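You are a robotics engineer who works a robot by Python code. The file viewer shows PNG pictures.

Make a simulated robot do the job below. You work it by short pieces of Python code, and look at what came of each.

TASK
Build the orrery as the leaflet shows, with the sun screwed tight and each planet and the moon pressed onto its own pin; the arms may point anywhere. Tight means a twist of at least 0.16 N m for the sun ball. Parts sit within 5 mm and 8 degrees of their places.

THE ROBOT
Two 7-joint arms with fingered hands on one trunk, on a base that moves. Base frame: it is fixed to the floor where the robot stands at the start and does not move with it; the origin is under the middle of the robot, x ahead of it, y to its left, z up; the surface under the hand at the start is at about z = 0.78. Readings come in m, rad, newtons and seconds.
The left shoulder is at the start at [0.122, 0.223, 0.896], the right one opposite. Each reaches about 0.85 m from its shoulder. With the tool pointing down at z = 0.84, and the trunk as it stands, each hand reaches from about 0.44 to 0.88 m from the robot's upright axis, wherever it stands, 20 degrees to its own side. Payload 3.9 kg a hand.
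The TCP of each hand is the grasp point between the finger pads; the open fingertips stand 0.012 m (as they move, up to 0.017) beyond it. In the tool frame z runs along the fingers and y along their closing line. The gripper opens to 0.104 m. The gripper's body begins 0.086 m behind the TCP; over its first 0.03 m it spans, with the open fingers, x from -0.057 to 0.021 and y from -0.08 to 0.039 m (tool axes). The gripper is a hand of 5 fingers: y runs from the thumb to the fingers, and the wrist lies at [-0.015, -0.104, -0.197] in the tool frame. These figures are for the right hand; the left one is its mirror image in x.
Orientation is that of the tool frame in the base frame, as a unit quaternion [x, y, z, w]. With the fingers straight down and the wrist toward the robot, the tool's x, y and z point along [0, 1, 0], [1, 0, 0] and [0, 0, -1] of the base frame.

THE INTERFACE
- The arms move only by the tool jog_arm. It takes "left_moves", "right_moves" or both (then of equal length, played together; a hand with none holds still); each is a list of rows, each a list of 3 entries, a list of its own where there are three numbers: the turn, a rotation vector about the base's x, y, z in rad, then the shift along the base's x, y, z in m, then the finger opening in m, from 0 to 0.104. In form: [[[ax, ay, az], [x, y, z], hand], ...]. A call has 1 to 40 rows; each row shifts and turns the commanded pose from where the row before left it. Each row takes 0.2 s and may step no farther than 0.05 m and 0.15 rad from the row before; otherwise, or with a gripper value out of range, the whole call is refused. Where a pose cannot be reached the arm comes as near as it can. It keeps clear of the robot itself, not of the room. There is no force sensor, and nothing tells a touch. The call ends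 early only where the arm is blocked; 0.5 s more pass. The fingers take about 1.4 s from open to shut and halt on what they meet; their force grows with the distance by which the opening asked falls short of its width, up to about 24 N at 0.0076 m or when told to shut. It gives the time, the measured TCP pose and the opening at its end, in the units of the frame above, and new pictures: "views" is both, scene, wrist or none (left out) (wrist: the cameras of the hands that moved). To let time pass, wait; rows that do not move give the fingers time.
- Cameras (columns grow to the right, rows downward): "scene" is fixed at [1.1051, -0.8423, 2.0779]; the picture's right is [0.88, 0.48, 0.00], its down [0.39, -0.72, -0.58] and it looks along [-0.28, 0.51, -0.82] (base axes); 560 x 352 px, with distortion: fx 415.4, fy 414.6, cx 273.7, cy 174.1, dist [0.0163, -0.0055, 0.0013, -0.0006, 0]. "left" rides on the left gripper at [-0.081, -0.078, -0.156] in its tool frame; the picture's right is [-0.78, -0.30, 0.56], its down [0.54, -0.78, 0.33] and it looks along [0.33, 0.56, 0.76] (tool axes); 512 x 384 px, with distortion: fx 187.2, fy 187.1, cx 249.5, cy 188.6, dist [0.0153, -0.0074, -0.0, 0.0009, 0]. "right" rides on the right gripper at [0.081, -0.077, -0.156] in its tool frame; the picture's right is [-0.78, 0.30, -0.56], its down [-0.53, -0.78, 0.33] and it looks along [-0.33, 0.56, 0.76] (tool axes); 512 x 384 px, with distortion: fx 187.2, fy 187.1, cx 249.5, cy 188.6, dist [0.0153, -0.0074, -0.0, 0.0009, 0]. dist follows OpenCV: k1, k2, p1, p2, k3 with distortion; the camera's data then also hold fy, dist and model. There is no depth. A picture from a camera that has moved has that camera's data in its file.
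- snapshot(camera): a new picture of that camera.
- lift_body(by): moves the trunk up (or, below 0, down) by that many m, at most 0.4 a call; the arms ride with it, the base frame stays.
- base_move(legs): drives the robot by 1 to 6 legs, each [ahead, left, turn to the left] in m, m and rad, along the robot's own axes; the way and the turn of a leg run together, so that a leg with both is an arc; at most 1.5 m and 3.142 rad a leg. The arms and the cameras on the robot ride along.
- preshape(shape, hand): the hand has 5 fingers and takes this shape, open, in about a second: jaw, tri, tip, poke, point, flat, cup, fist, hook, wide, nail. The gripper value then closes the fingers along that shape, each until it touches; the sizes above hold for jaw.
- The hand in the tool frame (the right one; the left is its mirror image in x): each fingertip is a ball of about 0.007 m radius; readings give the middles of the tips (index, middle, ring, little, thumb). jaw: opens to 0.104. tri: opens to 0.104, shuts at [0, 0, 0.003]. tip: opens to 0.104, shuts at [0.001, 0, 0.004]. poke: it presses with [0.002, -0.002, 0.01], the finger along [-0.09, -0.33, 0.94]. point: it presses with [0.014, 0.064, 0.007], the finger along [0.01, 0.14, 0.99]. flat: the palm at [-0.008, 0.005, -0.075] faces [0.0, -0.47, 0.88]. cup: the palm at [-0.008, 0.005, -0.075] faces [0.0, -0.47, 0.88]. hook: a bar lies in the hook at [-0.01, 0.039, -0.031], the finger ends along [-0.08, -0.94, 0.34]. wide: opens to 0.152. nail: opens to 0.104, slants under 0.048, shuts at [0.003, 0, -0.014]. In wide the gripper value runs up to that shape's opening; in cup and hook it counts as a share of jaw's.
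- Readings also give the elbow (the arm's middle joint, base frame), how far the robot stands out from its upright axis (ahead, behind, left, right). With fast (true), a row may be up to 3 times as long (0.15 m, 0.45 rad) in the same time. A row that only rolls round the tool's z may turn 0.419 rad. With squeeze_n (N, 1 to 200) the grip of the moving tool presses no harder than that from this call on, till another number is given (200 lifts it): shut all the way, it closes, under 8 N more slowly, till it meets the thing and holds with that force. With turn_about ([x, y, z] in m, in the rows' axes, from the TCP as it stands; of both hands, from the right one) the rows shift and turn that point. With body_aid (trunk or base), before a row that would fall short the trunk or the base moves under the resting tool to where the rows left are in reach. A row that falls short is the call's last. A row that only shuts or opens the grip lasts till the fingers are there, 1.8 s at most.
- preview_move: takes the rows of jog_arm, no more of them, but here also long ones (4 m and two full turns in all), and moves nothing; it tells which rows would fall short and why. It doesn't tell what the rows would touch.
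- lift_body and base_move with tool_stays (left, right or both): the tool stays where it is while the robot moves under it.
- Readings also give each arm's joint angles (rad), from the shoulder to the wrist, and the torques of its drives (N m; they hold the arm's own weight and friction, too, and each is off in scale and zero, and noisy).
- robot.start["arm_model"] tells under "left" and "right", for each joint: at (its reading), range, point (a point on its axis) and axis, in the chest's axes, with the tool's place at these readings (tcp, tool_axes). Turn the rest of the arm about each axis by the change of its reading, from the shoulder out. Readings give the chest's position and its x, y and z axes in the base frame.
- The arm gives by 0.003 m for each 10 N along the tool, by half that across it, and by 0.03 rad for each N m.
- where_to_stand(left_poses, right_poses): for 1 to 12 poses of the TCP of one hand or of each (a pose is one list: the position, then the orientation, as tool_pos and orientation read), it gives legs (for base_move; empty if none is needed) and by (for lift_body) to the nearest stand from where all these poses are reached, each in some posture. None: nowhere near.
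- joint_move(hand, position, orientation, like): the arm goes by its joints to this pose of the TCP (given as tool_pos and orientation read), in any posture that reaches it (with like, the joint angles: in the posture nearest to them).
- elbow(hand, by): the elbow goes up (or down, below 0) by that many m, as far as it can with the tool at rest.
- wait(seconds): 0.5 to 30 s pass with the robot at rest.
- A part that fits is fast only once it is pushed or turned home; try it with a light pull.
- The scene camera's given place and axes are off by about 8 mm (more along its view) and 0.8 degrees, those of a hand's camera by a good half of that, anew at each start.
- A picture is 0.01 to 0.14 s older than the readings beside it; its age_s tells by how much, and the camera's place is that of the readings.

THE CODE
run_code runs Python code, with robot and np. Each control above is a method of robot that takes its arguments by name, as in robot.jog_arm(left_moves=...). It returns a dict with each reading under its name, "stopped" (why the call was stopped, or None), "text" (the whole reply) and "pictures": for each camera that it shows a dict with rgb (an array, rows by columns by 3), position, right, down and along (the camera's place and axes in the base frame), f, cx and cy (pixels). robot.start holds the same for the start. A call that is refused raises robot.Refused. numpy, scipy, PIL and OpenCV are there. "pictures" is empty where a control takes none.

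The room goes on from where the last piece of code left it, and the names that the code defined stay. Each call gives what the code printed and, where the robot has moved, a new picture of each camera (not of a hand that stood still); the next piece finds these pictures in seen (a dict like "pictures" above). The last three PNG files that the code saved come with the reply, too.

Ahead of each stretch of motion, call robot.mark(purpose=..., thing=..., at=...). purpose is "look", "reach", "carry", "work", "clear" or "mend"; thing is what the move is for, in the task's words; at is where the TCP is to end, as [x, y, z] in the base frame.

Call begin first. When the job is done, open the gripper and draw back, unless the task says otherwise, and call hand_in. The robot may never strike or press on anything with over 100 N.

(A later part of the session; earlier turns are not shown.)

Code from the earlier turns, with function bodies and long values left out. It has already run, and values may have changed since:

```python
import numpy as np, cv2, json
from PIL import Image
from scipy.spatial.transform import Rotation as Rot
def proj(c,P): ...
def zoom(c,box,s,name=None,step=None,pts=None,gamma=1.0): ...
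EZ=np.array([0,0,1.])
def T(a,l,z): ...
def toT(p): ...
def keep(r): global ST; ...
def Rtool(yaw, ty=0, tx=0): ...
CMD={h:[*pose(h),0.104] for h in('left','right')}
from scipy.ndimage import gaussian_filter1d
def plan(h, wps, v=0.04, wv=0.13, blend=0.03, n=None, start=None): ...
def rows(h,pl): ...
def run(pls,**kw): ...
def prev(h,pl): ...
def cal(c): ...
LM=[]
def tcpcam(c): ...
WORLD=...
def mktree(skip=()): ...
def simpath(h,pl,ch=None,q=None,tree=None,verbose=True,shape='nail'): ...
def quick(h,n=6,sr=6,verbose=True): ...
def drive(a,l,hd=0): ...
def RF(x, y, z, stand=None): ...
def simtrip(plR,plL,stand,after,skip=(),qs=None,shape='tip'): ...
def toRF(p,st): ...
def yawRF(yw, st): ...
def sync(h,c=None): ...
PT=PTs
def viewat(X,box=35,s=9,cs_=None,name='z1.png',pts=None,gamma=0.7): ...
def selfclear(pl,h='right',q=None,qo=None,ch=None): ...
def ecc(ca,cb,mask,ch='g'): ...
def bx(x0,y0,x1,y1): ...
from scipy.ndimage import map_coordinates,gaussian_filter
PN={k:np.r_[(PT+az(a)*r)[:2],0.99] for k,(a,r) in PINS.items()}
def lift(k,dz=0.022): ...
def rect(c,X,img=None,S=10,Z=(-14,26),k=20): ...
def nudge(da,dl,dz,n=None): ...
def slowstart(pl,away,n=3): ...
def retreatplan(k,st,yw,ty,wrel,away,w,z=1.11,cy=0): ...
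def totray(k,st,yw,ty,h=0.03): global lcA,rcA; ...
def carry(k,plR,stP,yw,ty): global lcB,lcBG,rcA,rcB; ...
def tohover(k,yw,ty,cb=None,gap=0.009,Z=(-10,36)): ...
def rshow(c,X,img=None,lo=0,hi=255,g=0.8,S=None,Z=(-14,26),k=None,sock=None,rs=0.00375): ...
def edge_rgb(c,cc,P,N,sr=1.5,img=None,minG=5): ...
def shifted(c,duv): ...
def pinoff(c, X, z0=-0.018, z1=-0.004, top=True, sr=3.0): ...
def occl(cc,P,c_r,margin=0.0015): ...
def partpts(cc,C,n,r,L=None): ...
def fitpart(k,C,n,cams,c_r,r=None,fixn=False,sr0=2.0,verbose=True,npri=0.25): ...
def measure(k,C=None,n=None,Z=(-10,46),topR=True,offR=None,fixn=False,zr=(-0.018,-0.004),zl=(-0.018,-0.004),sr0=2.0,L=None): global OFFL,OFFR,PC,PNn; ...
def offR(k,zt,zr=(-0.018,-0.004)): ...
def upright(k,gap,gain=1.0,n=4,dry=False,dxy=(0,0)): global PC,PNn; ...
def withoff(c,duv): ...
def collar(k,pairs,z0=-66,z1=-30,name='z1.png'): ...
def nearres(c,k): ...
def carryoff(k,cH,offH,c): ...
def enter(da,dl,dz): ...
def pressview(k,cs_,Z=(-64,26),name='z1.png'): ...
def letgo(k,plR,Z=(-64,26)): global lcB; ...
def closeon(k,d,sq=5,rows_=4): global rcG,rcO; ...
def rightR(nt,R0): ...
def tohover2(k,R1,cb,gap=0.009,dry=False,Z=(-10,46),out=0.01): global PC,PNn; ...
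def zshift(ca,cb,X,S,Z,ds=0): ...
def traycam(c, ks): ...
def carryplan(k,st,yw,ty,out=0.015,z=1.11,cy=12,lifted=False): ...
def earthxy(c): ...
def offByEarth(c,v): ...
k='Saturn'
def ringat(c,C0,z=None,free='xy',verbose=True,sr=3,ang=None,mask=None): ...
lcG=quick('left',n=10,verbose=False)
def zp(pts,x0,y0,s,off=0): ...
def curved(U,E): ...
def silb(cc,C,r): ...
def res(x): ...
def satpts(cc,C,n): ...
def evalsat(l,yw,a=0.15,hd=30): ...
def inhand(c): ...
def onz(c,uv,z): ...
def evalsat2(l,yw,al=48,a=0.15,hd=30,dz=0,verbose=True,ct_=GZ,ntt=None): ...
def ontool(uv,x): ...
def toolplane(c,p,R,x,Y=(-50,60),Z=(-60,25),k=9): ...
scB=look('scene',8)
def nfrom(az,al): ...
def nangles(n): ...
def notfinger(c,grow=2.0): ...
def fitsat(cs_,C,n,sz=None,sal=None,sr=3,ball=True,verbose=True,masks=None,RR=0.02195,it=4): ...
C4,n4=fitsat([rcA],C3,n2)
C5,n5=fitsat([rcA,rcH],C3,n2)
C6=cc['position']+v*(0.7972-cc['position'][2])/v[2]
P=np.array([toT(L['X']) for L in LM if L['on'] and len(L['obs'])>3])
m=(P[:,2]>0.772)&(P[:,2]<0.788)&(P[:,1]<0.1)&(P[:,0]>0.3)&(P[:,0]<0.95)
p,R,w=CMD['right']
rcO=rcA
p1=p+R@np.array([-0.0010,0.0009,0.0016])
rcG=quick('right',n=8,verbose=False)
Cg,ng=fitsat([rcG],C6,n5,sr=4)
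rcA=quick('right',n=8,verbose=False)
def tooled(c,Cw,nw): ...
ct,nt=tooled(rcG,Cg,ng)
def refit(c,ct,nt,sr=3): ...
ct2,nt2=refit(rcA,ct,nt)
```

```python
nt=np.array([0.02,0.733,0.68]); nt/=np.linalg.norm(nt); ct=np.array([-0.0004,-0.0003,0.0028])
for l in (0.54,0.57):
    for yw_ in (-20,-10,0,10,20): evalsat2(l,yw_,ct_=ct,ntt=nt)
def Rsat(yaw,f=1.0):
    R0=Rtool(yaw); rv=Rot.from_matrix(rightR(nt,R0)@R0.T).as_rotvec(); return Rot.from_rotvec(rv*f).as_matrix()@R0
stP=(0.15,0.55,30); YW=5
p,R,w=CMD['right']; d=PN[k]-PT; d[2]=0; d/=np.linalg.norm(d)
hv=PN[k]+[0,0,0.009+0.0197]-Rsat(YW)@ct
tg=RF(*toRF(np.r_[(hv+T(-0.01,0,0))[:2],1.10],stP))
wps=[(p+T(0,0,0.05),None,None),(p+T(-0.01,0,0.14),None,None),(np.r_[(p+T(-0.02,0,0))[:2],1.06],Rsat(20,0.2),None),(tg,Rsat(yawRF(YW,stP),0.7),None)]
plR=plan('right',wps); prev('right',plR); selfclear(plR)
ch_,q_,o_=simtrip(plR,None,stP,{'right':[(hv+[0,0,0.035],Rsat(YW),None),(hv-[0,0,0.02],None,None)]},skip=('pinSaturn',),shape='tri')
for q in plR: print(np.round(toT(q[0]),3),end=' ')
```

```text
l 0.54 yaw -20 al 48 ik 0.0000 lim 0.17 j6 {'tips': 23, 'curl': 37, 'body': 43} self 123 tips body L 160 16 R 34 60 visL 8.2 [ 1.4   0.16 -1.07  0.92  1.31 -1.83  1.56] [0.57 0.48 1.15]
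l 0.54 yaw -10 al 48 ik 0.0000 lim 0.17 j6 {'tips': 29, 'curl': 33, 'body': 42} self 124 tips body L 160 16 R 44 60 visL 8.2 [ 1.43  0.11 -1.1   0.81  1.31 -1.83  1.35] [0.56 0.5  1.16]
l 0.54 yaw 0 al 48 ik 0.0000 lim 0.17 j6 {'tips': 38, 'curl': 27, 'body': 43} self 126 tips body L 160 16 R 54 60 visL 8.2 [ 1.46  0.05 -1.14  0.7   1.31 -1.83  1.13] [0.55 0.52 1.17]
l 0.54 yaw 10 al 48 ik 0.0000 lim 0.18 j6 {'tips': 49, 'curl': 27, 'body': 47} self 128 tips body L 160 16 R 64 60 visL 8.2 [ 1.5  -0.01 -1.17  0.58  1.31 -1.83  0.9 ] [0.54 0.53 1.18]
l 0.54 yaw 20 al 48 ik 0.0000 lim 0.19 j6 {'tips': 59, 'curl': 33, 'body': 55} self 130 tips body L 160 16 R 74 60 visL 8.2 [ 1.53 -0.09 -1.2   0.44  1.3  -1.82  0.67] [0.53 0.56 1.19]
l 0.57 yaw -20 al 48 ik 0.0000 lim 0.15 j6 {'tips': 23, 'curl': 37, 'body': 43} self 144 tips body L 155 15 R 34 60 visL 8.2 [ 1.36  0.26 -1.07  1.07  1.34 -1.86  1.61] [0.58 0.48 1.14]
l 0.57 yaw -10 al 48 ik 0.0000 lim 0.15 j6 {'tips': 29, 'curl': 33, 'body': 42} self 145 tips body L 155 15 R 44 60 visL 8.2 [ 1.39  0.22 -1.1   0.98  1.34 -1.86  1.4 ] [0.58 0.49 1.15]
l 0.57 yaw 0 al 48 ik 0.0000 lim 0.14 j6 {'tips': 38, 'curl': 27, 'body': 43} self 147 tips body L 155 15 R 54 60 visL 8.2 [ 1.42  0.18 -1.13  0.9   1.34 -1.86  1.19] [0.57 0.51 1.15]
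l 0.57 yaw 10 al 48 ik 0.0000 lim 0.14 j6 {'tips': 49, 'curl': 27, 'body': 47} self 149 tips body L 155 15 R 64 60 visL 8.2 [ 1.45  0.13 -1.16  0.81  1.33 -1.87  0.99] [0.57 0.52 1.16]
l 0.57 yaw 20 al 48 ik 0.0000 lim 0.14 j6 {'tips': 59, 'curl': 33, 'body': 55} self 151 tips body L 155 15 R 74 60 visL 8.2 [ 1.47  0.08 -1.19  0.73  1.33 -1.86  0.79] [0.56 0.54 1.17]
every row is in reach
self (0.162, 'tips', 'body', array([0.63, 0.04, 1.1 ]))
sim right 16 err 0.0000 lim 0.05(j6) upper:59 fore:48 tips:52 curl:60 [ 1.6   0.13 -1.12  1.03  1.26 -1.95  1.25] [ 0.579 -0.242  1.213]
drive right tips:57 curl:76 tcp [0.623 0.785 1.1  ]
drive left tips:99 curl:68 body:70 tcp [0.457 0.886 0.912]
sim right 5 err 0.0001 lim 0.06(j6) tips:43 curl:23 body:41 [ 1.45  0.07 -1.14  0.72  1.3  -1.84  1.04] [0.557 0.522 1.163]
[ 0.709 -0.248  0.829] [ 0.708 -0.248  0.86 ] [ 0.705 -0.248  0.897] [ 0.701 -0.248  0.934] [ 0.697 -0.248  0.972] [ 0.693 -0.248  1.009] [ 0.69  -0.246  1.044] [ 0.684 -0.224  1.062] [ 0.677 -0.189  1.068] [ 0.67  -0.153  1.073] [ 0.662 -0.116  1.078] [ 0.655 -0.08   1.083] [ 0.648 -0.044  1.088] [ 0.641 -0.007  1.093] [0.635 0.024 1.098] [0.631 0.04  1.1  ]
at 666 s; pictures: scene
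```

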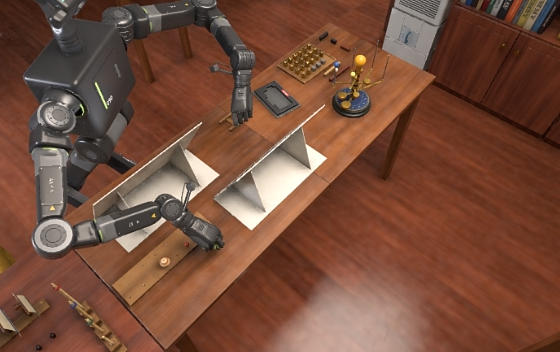

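```python
YW=10; hv=PN[k]+[0,0,0.009+0.0197]-Rsat(YW)@ct
tg=RF(*toRF(np.r_[(hv+T(-0.005,0,0))[:2],1.10],stP))
wps=[(p+T(0,0,0.05),None,None),(p+T(-0.01,0,0.14),None,None),(np.r_[(p+T(-0.02,0,0))[:2],1.06],Rsat(20,0.15),None),(tg,Rsat(yawRF(YW,stP),0.5),None)]
plR=plan('right',wps); prev('right',plR)
ch_,q_,o_=simtrip(plR,None,stP,{'right':[(hv+[0,0,0.02],Rsat(YW),None),(hv-[0,0,0.02],None,None)]},skip=('pinSaturn',),shape='tri')
robot.mark(purpose='carry',thing='Saturn',at=[float(x) for x in hv-[0,0,0.016]])
r=run({'right':plR}); assert not r['stopped']
rcA=quick('right',verbose=False); print('tips',np.round(1000*rcA['tips'][[0,1,4]],1).tolist(),rcA['w'])
ct2,nt2=refit(rcA,ct2,nt2)
assert abs(rcA['w']-rcG['w'])<0.003 and np.linalg.norm(ct2-np.array([-0.0014,0.0006,0.0045]))<0.003
r=drive(*stP); assert not r['stopped']
rcB=quick('right'); lcB=quick('left'); lcBG=lcB; sync('right',rcB); print('tips',np.round(1000*rcB['tips'][[0,1,4]],1).tolist())
ct2,nt2=refit(rcB,ct2,nt2)
viewat(PN[k],40,8,pts=np.array(list(PN.values())))
Image.fromarray(np.hstack([zoom(c,(218,188,280,255),8,None,10,gamma=0.8) for c in (rcG,rcA,rcB)])).save('z2.png')
```

```text
every row is in reach
sim right 16 err 0.0000 lim 0.09(j6) upper:59 fore:48 tips:52 curl:64 [ 1.59  0.17 -1.14  1.18  1.16 -1.91  1.23] [ 0.584 -0.253  1.209]
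drive right tips:62 curl:82 tcp [0.628 0.785 1.1  ]
drive left tips:99 curl:68 body:70 tcp [0.457 0.886 0.912]
sim right 6 err 0.0002 lim 0.10(j6) tips:49 curl:24 body:44 [ 1.46  0.04 -1.13  0.67  1.28 -1.85  0.94] [0.552 0.531 1.166]
right T [0.6362 0.0397 1.103 ] err mm [-0.1 -0.7  3. ] rot [-0.003  0.005 -0.003] w 0.0182 J [1.705, 0.216, -1.34, 1.197, 1.349, -1.799, 1.283] elb [ 0.585 -0.268  1.245]
["right joints allow a turn about the tool's z of: [0.873, -2.094]"]
t 669.7 chest [0.0863, -0.2366, 1.2038]
tips [[9.1, 14.8, 4.5], [-7.9, 15.6, 4.1], [0.0, -17.9, 3.1]] 0.0182
sat [0.6343 0.04   1.0988] az,al [ 8.8 23.4] n [43] med 0.10 | tool [-1.6  1.6  5.3] [0.003 0.732 0.682]
leg [ 0.368  0.652 -0.008] now [0.1587 0.5501 0.    ] hd 28.0 None
left [0.4816 0.8797 0.9106] err [3.8 2.  0.6] [-0.005  0.003 -0.   ] 0.03
right [0.646  0.7741 1.1032] err [1.4 5.4 3.2] [-0.001  0.003  0.001] 0.0189
t 674.2 chest [0.2639, 0.4953, 1.2037]
loc 15 med 0.18 [-0.2 -0.5 -0.9  2.6 -3.1 -2.9]
loc 33 med 0.15 [ 1.6  0.2  1.4  2.8 -1.  -3.8]
tips [[9.1, 14.8, 4.5], [-7.9, 15.6, 4.1], [0.0, -17.9, 3.1]]
sat [0.6453 0.7757 1.1061] az,al [19.2 28.8] n [42] med 0.20 | tool [ 1.6 -2.4 -2.7] [0.1   0.786 0.61 ]
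at 674 s; pictures: scene, right, left, z1.png, z2.png
```

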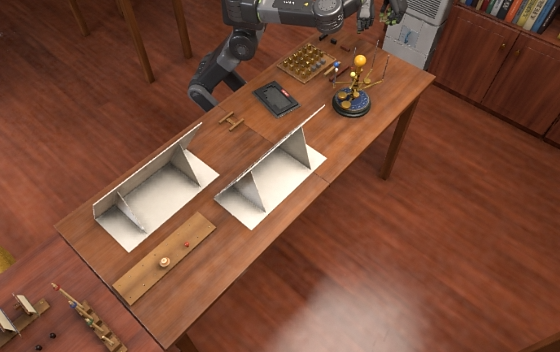

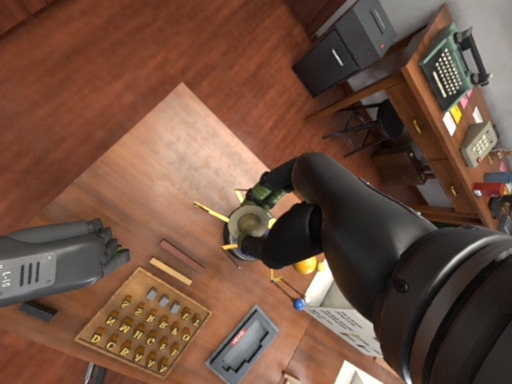

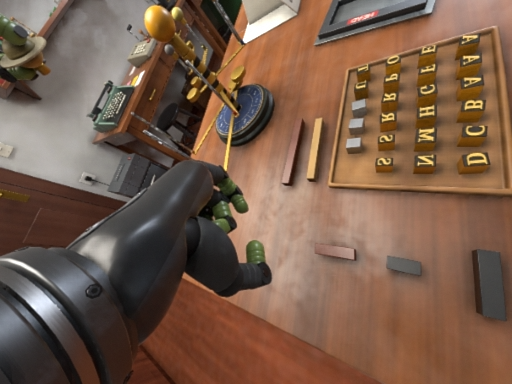

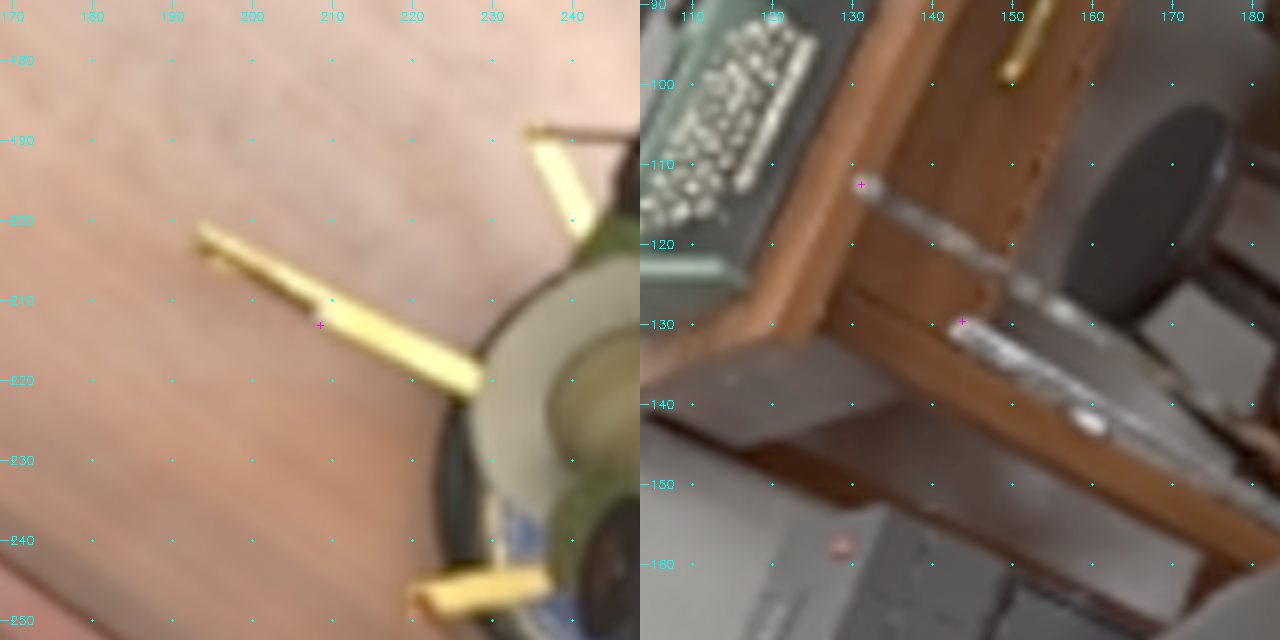

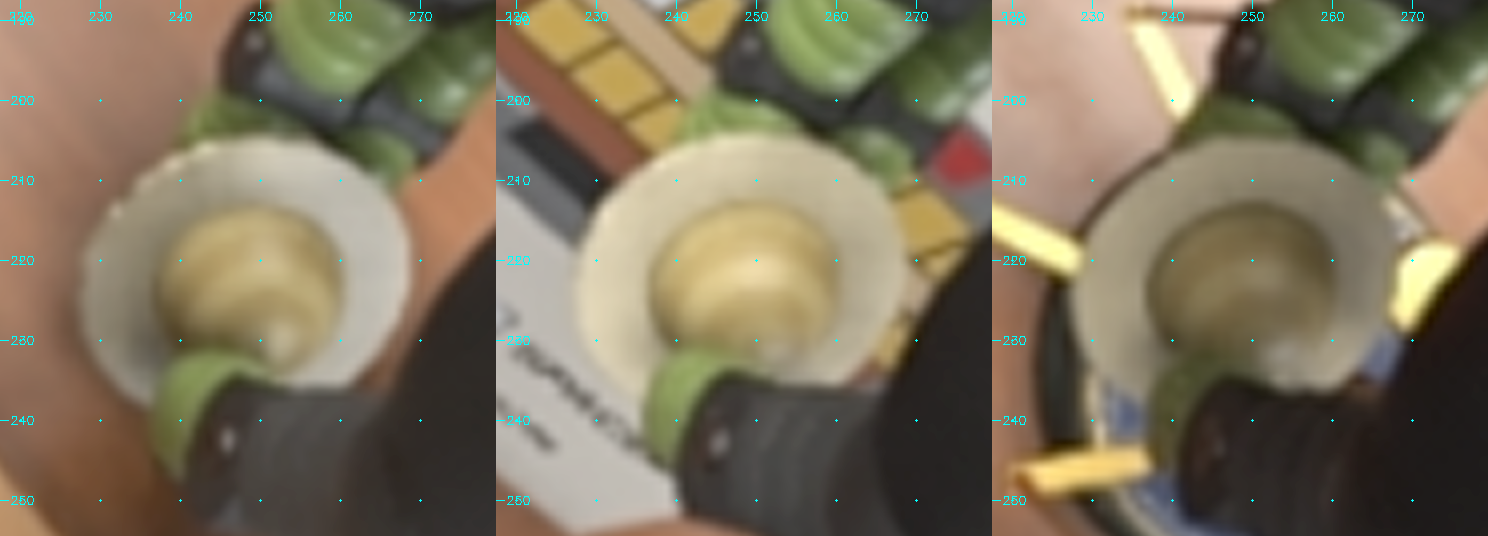

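```python
R1=Rsat(YW); hv=PN[k]+[0,0,0.010+0.0197]-R1@ct
pl=plan('right',[(hv+[0,0,0.025],R1,None),(hv,None,None)],v=0.025)
ext=pl+[(hv-[0,0,0.03],R1,0.02)]; simpath('right',ext,tree=mktree(('pinSaturn',)),shape='tri'); selfclear(ext); 
rp=robot.preview_move(right_moves=rows('right',ext)); print(rp['text'].split('\n')[0]); assert 'every row is in reach' in rp['text']
r=run({'right':pl}); assert not r['stopped']; print('tq',ST['right_joint torques'])
SW=(26,8)
rcB=quick('right',n=8); lcB=quick('left',n=8); p,R=tcpcam(rcB); print('ball-pin',np.round(1000*toT(p+R@ct-PN[k]),1),'n',np.round(toT(R@nt),3))
uv=np.round(proj(cal(rcB),PN[k]))
pinl=lambda X:X+np.arange(0,-0.16,-0.01)[:,None]*EZ
Image.fromarray(np.hstack([rshow(lcB,PN[k],None,10,200,S=30,Z=(-24,56),k=10)[:800],zoom(rcB,(195,180,275,260),10,None,10,gamma=0.8,pts=proj(cal(rcB),pinl(PN[k])))])).save('z1.png')
```

```text
sim right 7 err 0.0001 lim 0.18(j6) tips:48 curl:18 body:36 [ 1.5   0.05 -1.34  0.73  1.48 -1.76  0.99] [0.566 0.521 1.178]
self (0.117, 'tips', 'body', array([0.63, 0.79, 0.99]))
every row is in reach
right T [0.6352 0.7841 1.0156] err mm [ 2.2 -1.3  0.4] rot [-0.005 -0.002 -0.005] w 0.017 J [1.557, 0.058, -1.367, 0.744, 1.532, -1.796, 1.007] elb [0.568 0.515 1.2  ]
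["right joints allow a turn about the tool's z of: [0.349, -1.571]"]
t 676.5 chest [0.2635, 0.495, 1.2056]
tq [26.35, 0.13, 6.03, 1.49, 0.19, -0.1, 0.04]
few 2
loc 30 med 0.14 [ 0.8  0.4  0.1  2.6  0.8 -2. ]
ball-pin [-0.8 -3.2 28.2] n [ 0.004 -0.005 -1.   ]
at 676 s; pictures: scene, right, z1.png
```

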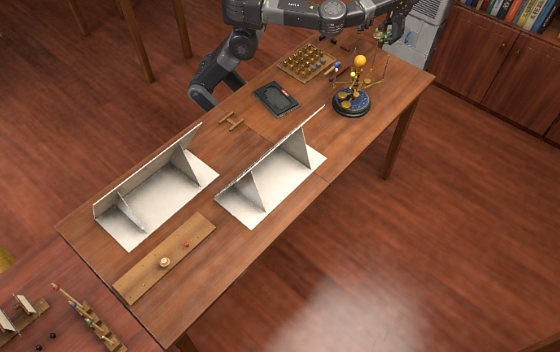

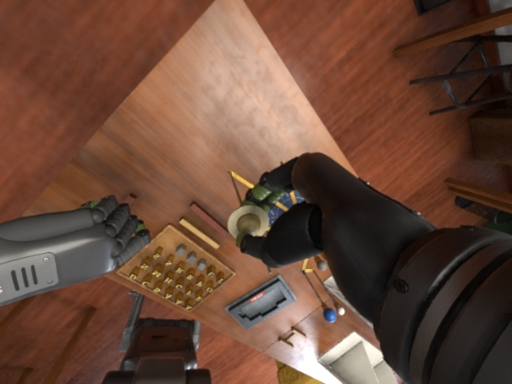

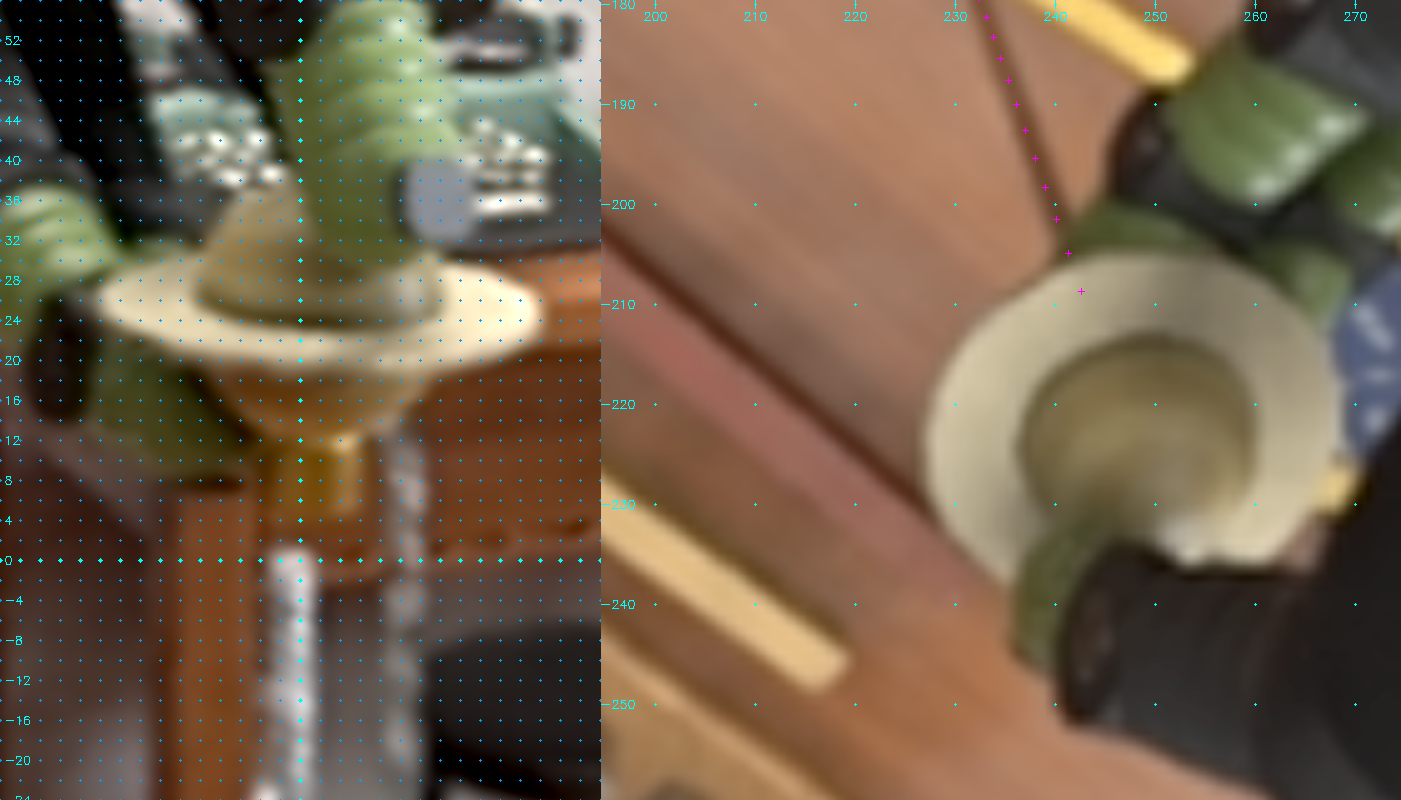

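```python
X=PN[k]
def pinprofile(c,X,Z=(-150,-40),S=10):
    o,s,z,e,d=rect(c,X,None,S,Z,k=5); return o,s,z,e,d
o,s,z,e,d=pinprofile(rcB,X,Z=(-175,40),S=30)
im=np.ascontiguousarray((255*np.clip(o/230,0,1)**0.8).astype(np.uint8)); im=cv2.resize(im,None,fx=2.5,fy=0.8)
for a in range(-28,30,2):
    for b in range(-170,41,10): cv2.circle(im,(int((a+30)*12.5+1),int((40-b)*4)),2 if a==0 else 1,(0,255,255),-1)
Image.fromarray(im).save('z1.png')
for z0 in range(-160,-55,10):
    m=(z>=z0)&(z<z0+10); pr=o[m].mean(0).sum(1); g=np.gradient(gaussian_filter1d(pr,1)); ii=np.abs(s)<7
    a=s[ii][g[ii].argmin()]; b=s[ii][g[ii].argmax()]; print(z0+5,a,b,(a+b)/2)
print('e',np.round(toT(e),3),'d',np.round(toT(d),3))
p,R=tcpcam(rcB); Cs_,ns_=fitsat([rcB],p+R@ct,R@nt)
cc=cal(rcB); v=Cs_-cc['position']; Cfix=cc['position']+v*(np.linalg.norm(p+R@ct-cc['position'])/np.linalg.norm(v)); print('ring centre lateral',1000*(Cfix-X)@e,'toward cam',1000*(Cfix-X)@d,'z',1000*(Cfix-X)[2],'n lat',np.degrees(ns_@e),np.degrees(ns_@d))
_,_,_,eL,dL=rect(lcB,X,S=1,Z=(0,1)); print('eL',np.round(toT(eL),3),'dL',np.round(toT(dL),3),'n along eL',np.degrees(ns_@eL))
```

```text
-155 -2.2 -5.6 -3.9
-145 -2.0 -6.4 -4.2
-135 -1.4 1.8 0.20000000000000007
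-125 -2.0 1.6 -0.19999999999999996
-115 -2.4 1.6 -0.3999999999999999
-105 -6.8 1.8 -2.5
-95 -1.6 1.8 0.09999999999999998
-85 -1.6 1.8 0.09999999999999998
-75 -1.8 2.0 0.09999999999999998
-65 -2.0 1.8 -0.09999999999999998
-55 -2.0 1.6 -0.19999999999999996
e [-0.9    0.437  0.   ] d [0.437 0.9   0.   ]
sat [0.6294 0.7806 1.0107] az,al [6.2 3.7] n [64] med 0.12 | tool [-1.   0.1  4.3] [0.021 0.773 0.634]
ring centre lateral -0.43730068223795143 toward cam -3.272685624250373 z 28.30681174374061 n lat -3.1132975354845756 1.9570047903895218
eL [-0.379 -0.925  0.   ] dL [-0.925  0.379  0.   ] n along eL -1.755004096070787
at 676 s; pictures: z1.png
```

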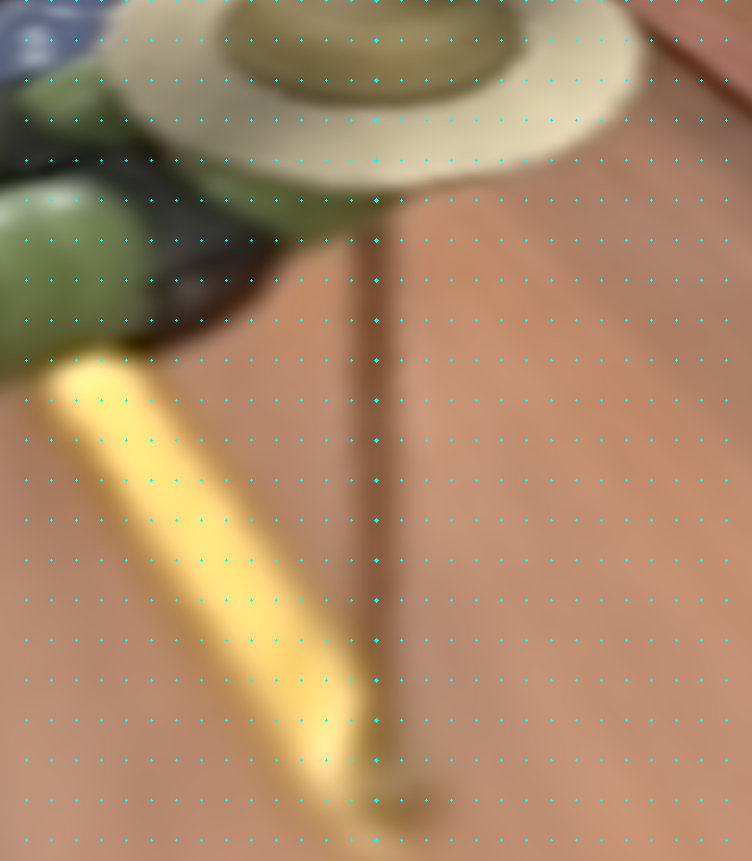

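```python
def adjust(da,dl,dz,tilt=(0,0),n=3,cb=None):
    p,R,w=CMD['right']; cb=ct if cb is None else cb; c0=p+R@cb; nn=-EZ+T(*np.radians(tilt),0); nn/=np.linalg.norm(nn); rv=np.cross(nn,-EZ); d=T(da,dl,dz)*0.001; pl=[]
    for s in np.arange(1,n+1)/n:
        s1=min(1,s*1.5); Rn=Rot.from_rotvec(rv*s1).as_matrix()@R; pl.append((c0+np.r_[d[:2]*s1,d[2]*s]-Rn@cb,Rn,w))
    r=run({'right':pl}); print('tq',ST['right_joint torques']); return r
def satview(name='z1.png',Z=(-24,44)):
    global rcB,lcB
    rcB=quick('right',n=8,verbose=False); lcB=quick('left',n=8,verbose=False); X=PN['Saturn']; p,R=tcpcam(rcB)
    print('tips',np.round(1000*rcB['tips'][[0,1,4]],1).tolist(),'ball-pin',np.round(1000*toT(p+R@ct-X),1),'n',np.round(np.degrees(toT(R@nt)[:2]),1))
    o,s,z,e,d=pinprofile(rcB,X,Z=(-100,-48),S=10); out=[]
    for z0 in (-100,-75):
        m=(z>=z0)&(z<z0+25); pr=o[m].mean(0).sum(1); g=np.gradient(gaussian_filter1d(pr,1)); ii=np.abs(s)<7; out.append(round((s[ii][g[ii].argmin()]+s[ii][g[ii].argmax()])/2,2))
    Cs_,ns_=fitsat([rcB],p+R@ct,R@nt); cc=cal(rcB); v=Cs_-cc['position']; Cfix=cc['position']+v*(np.linalg.norm(p+R@ct-cc['position'])/np.linalg.norm(v))
    print('R: pin lateral',out,'ring centre lateral %.2f'%(1000*(Cfix-X)@e),'n lat %.1f'%np.degrees(ns_@e),'e',np.round(toT(e),2))
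    Image.fromarray(np.hstack([rshow(lcB,X,None,10,200,S=28,Z=Z,k=13),cv2.resize(zoom(rcB,(215,170,280,255),10,None,10,gamma=0.8),(676,(Z[1]-Z[0])*13+1))])).save(name)
adjust(0.9,2.7,-2.4,(2.4,1.4)); satview()
```

```text
right T [0.636  0.7854 1.0135] err mm [ 2.1 -2.7  0.8] rot [ 0.001  0.004 -0.006] w 0.0175 J [1.56, -0.002, -1.365, 0.604, 1.543, -1.824, 0.934] elb [0.557 0.535 1.198]
["right joints allow a turn about the tool's z of: [0.175, -1.396]"]
t 677.3 chest [0.2635, 0.495, 1.2056]
tq [26.14, -0.7, 4.68, 1.45, 0.12, -0.1, 0.02]
few 0
tips [[8.3, 15.1, 4.6], [-8.2, 16.0, 3.3], [0.0, -17.9, 3.1]] ball-pin [ 1.1 -0.1 26.6] n [-2.5 -1.3]
sat [0.6312 0.7834 1.0089] az,al [177.7   0.3] n [64] med 0.10 | tool [-1.3  0.3  4.5] [0.035 0.76  0.648]
R: pin lateral [np.float64(-0.9), np.float64(-1.1)] ring centre lateral -0.83 n lat 0.3 e [-0.87  0.48  0.  ]
at 677 s; pictures: scene, z1.png
```

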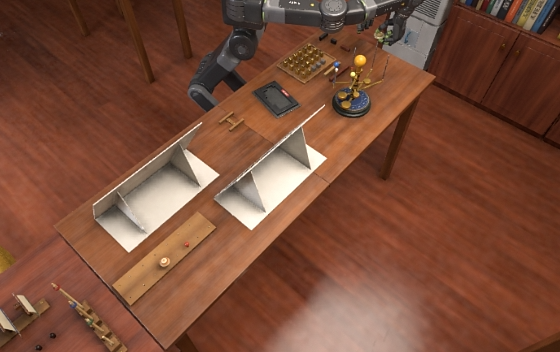

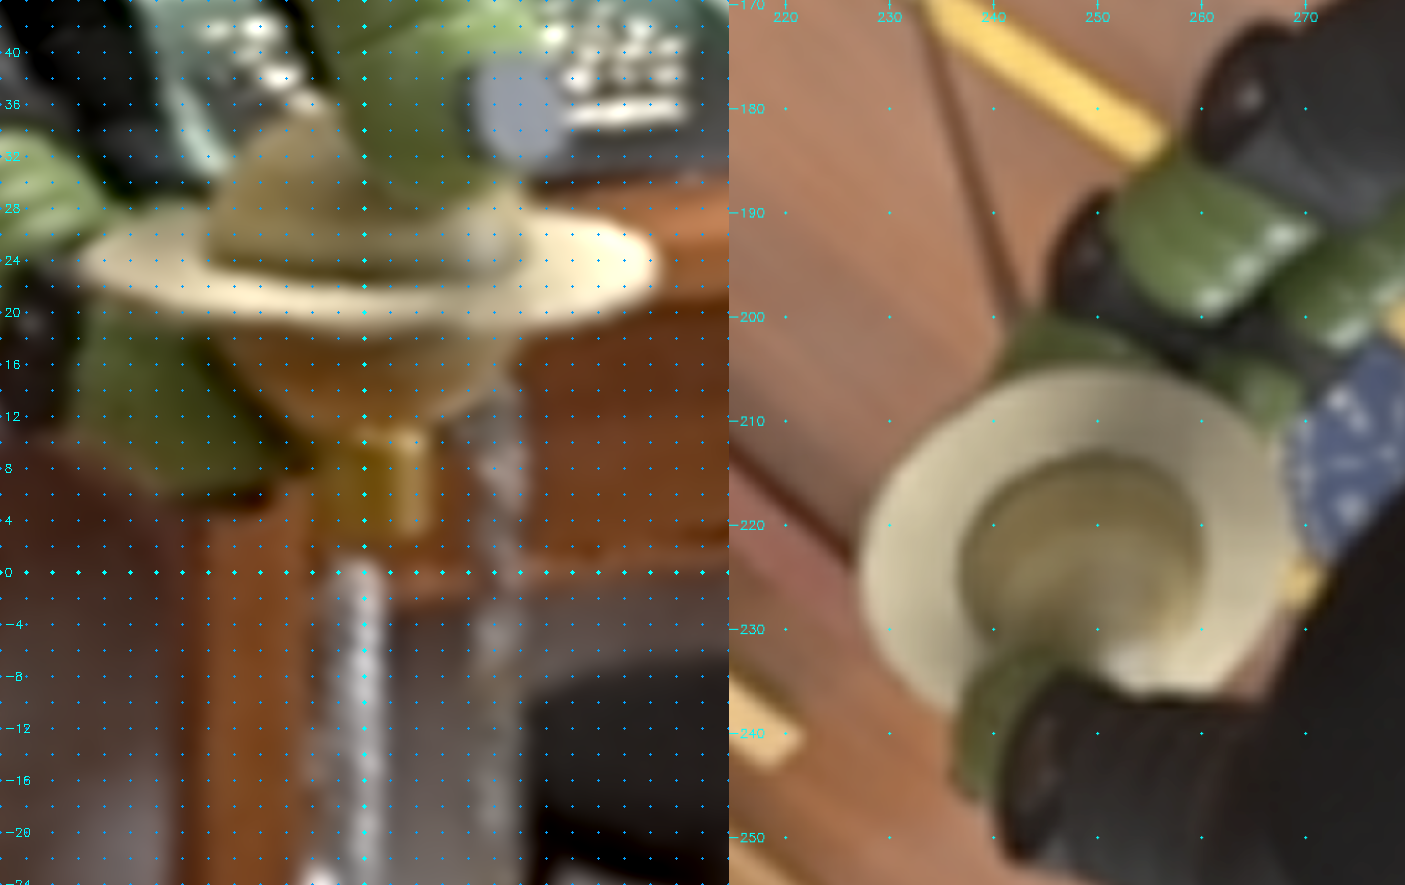

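```python
lcH=lcB
enter(0.55,1.0,6.5); satview(); PV=[lcH,lcB]
print('pin shift',zshift(lcH,lcB,PN[k],5,(-40,-10),-1))
```

```text
right T [0.635  0.7878 1.0076] err mm [ 0.5 -1.3  1.4] rot [ 0.001  0.003 -0.003] w 0.0175 J [1.552, -0.012, -1.368, 0.585, 1.536, -1.813, 0.923] elb [0.558 0.537 1.198]
["right joints allow a turn about the tool's z of: [0.175, -1.396]"]
t 678.4 chest [0.2635, 0.4951, 1.2056]
tq [25.49, 0.76, 4.77, 1.61, 0.17, -0.06, 0.04]
few 2
tips [[8.3, 15.1, 4.6], [-8.2, 16.0, 3.3], [0.0, -17.9, 3.1]] ball-pin [ 0.8  1.6 20.9] n [-2.3 -1.4]
sat [0.6309 0.7847 1.003 ] az,al [-140.4    0.5] n [62] med 0.12 | tool [-1.6  0.4  4.8] [0.032 0.757 0.653]
R: pin lateral [np.float64(0.0), np.float64(-0.1)] ring centre lateral 0.07 n lat 0.2 e [-0.88  0.47  0.  ]
pin shift (np.float64(-0.52), np.float64(4.82), 0.71)
at 678 s; pictures: scene, right, z1.png
```

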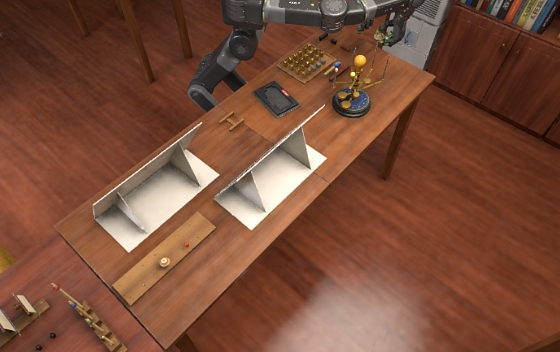

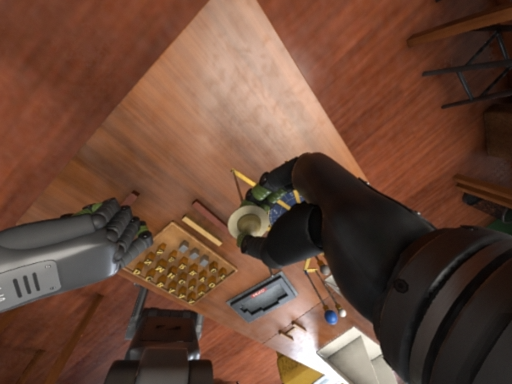

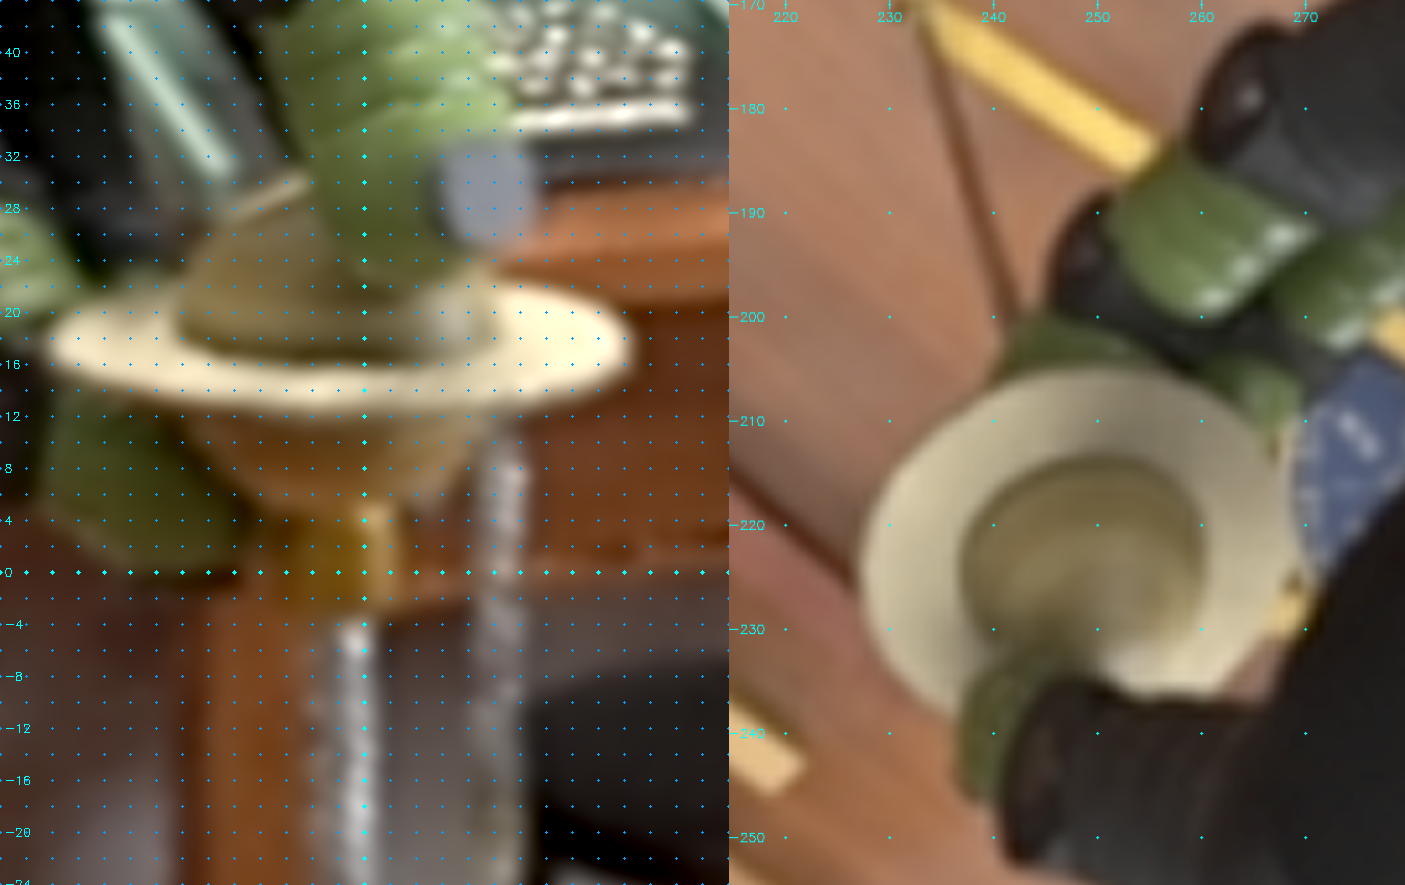

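```python
dS=PN[k]-PT; dS[2]=0; dS/=np.linalg.norm(dS)
Image.fromarray(np.hstack([zoom(c,(185,70,285,190),7,None,10,gamma=0.8) for c in (lcH,lcB)])).save('z1.png')
for rr in (0.06,0.1,0.14,0.18): print(rr,np.round(proj(cal(lcB),np.r_[(PT+dS*rr)[:2],0.822]),1))
print(np.round(toT(WORLD['A'][[0,-1]]),4), np.round(toT(WORLD['pinSaturn'][[0,-1]]),4))
```

```text
0.06 [231.5 127.1]
0.1 [229.6 142.2]
0.14 [227.5 158.4]
0.18 [225.3 176. ]
[[0.68   0.5346 0.83  ]
 [0.6754 0.5977 0.83  ]] [[0.6309 0.7845 0.83  ]
 [0.6659 0.6032 0.83  ]]
at 678 s; pictures: z1.png
```

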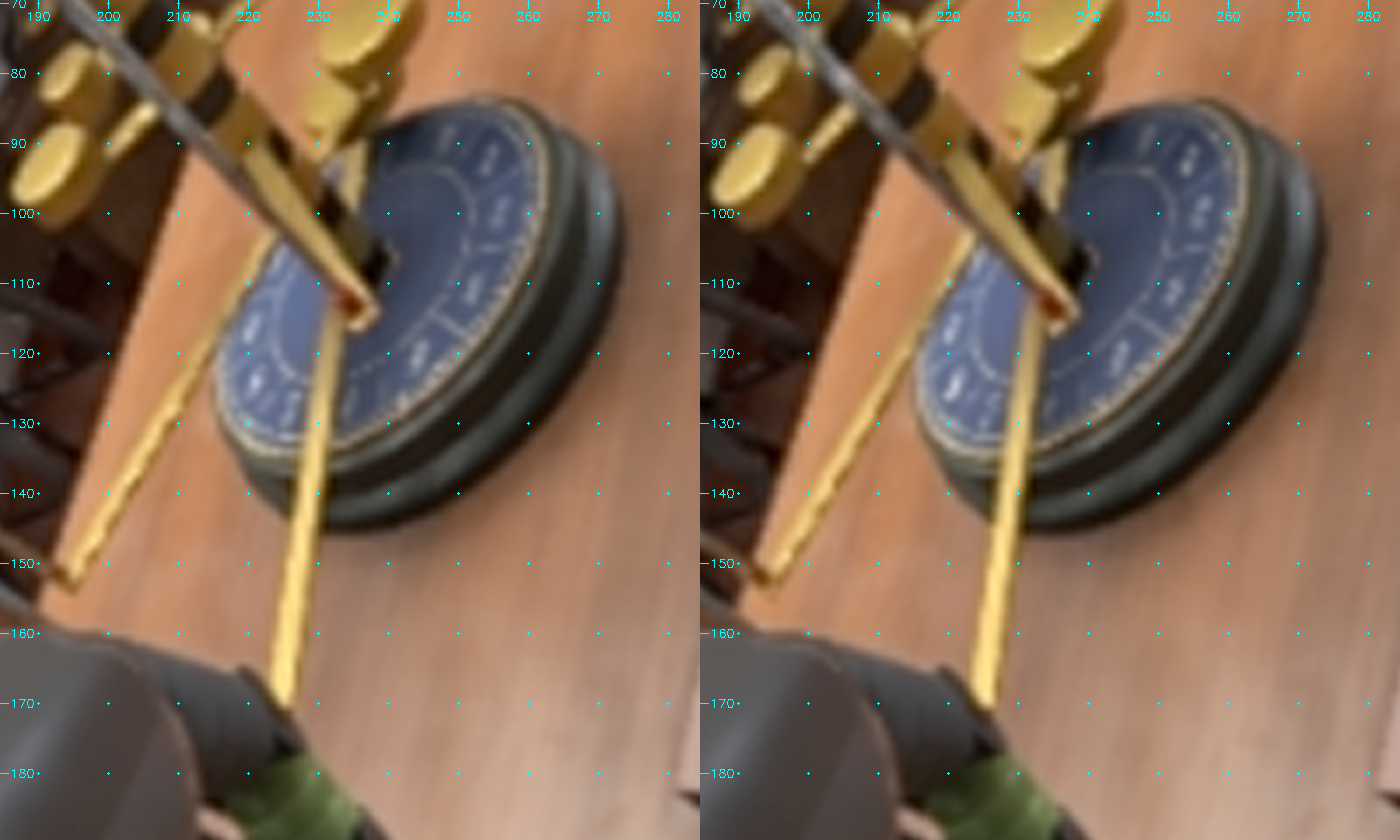

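```python
def sag(ca,cb,k,rr,zarm,half=7,ref=None):
    # drop of the arm at the pin's radius, from the left camera, relative to the dial
    d=PN[k]-PT; d[2]=0; L=np.linalg.norm(d); d/=L; cc=cal(ca); A=np.r_[(PT+d*rr)[:2],zarm]; u=proj(cc,A); ud=proj(cc,np.r_[PT[:2],0.81]) if ref is None else ref
    f0,_=ecc(ca,cb,bx(int(ud[0])+4,int(ud[1])-12,int(ud[0])+34,int(ud[1])+20))
    tgv=proj(cc,A+d*0.01)-u; tgv/=np.linalg.norm(tgv); nn=np.array([tgv[1],-tgv[0]]); gz=(proj(cc,A-EZ*0.001)-u)@nn
    def pos(c,off):
        t=np.arange(-half,half+.1,0.5); s=np.arange(-5,5.01,0.1); G=u+off+t[:,None,None]*tgv+s[None,:,None]*nn; f=c['rgbf']; I=map_coordinates(f[...,1]-0.5*f[...,2],[G[...,1],G[...,0]],order=3).mean(0); I=np.clip(I-(I.min()+I.max())/2,0,None); return (I*s).sum()/I.sum()
    return round(float((pos(cb,f0[:2])-pos(ca,np.zeros(2)))/gz*L/rr),2),np.round(f0[:2],2)
print(sag(lcH,lcB,k,0.14,0.822))
robot.mark(purpose='work',thing='Saturn',at=[float(x) for x in CMD['right'][0]-[0,0,0.008]])
nudge(0,-0.2,-4.5); satview(); PV.append(lcB); print('sag',sag(lcH,lcB,k,0.14,0.822))
```

```text
(0.58, array([-0.02,  0.32]))
right T [0.6357 0.7865 1.0025] err mm [ 1.1 -2.4  0.8] rot [ 0.001  0.003 -0.003] w 0.0175 J [1.543, -0.009, -1.368, 0.593, 1.532, -1.806, 0.925] elb [0.559 0.533 1.195]
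["right joints allow a turn about the tool's z of: [0.175, -1.396]"]
t 679.1 chest [0.2634, 0.4953, 1.2056]
tq [25.18, 0.76, 4.73, 1.55, 0.12, -0.21, 0.05]
few 0
tips [[8.3, 15.1, 4.6], [-8.2, 16.0, 3.3], [0.0, -17.9, 3.1]] ball-pin [ 1.4  0.6 16.3] n [-2.4 -1.4]
sat [0.6316 0.7841 0.9988] az,al [157.6   0.6] n [63] med 0.12 | tool [-1.4  0.2  4.3] [0.042 0.757 0.652]
R: pin lateral [np.float64(-0.7), np.float64(-0.9)] ring centre lateral -0.86 n lat 0.6 e [-0.88  0.48  0.  ]
sag (0.11, array([-0.03,  0.24]))
at 679 s; pictures: scene, right, z1.png
```

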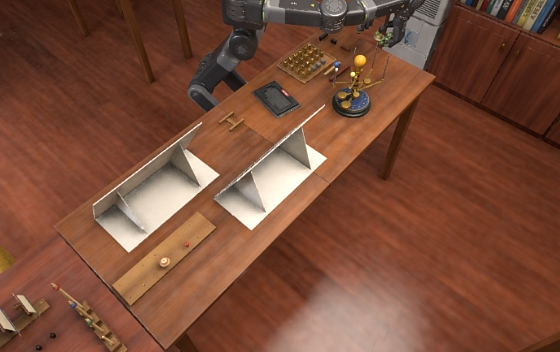

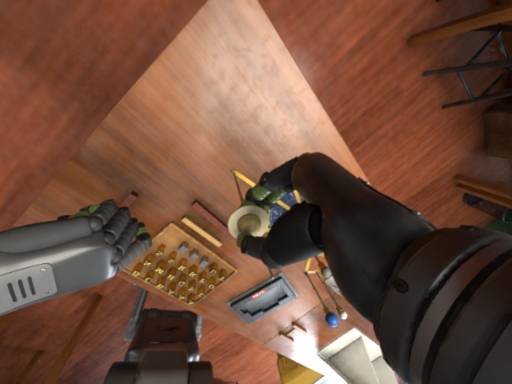

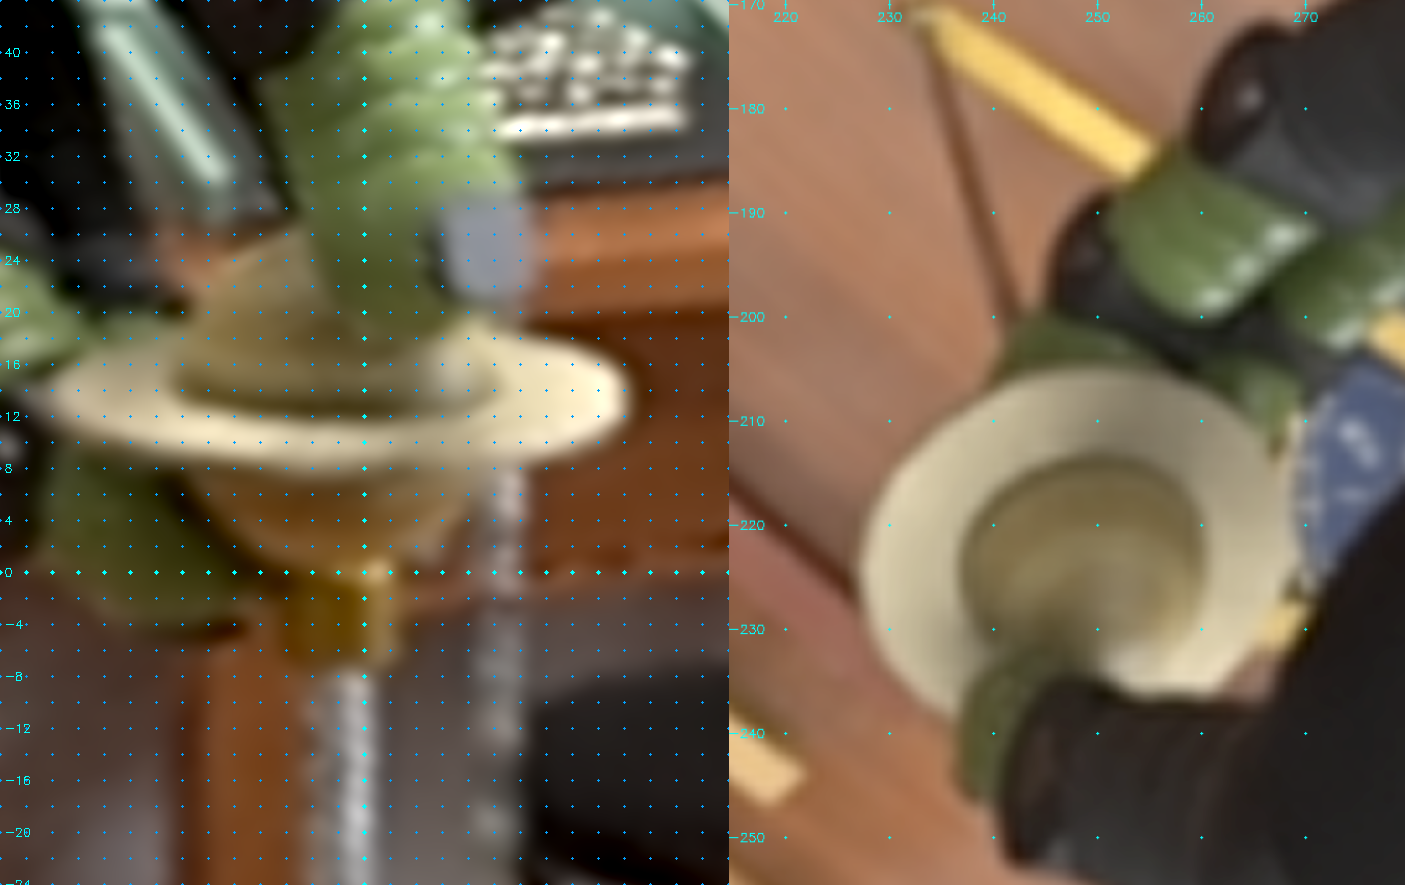

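```python
nudge(0,0.2,-3.2); satview(); PV.append(lcB); print('sag',sag(lcH,lcB,k,0.14,0.822))
```

```text
right T [0.634  0.7887 1.    ] err mm [-0.5 -0.4  1.5] rot [ 0.001  0.003 -0.003] w 0.0176 J [1.539, -0.009, -1.368, 0.595, 1.531, -1.803, 0.929] elb [0.559 0.535 1.195]
["right joints allow a turn about the tool's z of: [0.175, -1.396]"]
t 679.8 chest [0.2633, 0.4954, 1.2056]
tq [24.08, 0.07, 3.78, 0.88, -0.1, -0.26, -0.05]
few 2
tips [[8.3, 13.6, 4.2], [-8.4, 14.8, 2.7], [0.7, -18.8, 3.3]] ball-pin [-0.7  2.  15.7] n [-2.5 -1.3]
sat [0.6291 0.7853 0.9981] az,al [-113.     1.1] n [64] med 0.10 | tool [-1.4  0.   4.7] [0.02  0.757 0.653]
R: pin lateral [np.float64(1.6), np.float64(1.6)] ring centre lateral 1.83 n lat -0.1 e [-0.89  0.46  0.  ]
sag (1.36, array([0.  , 0.03]))
at 680 s; pictures: scene, z1.png
```

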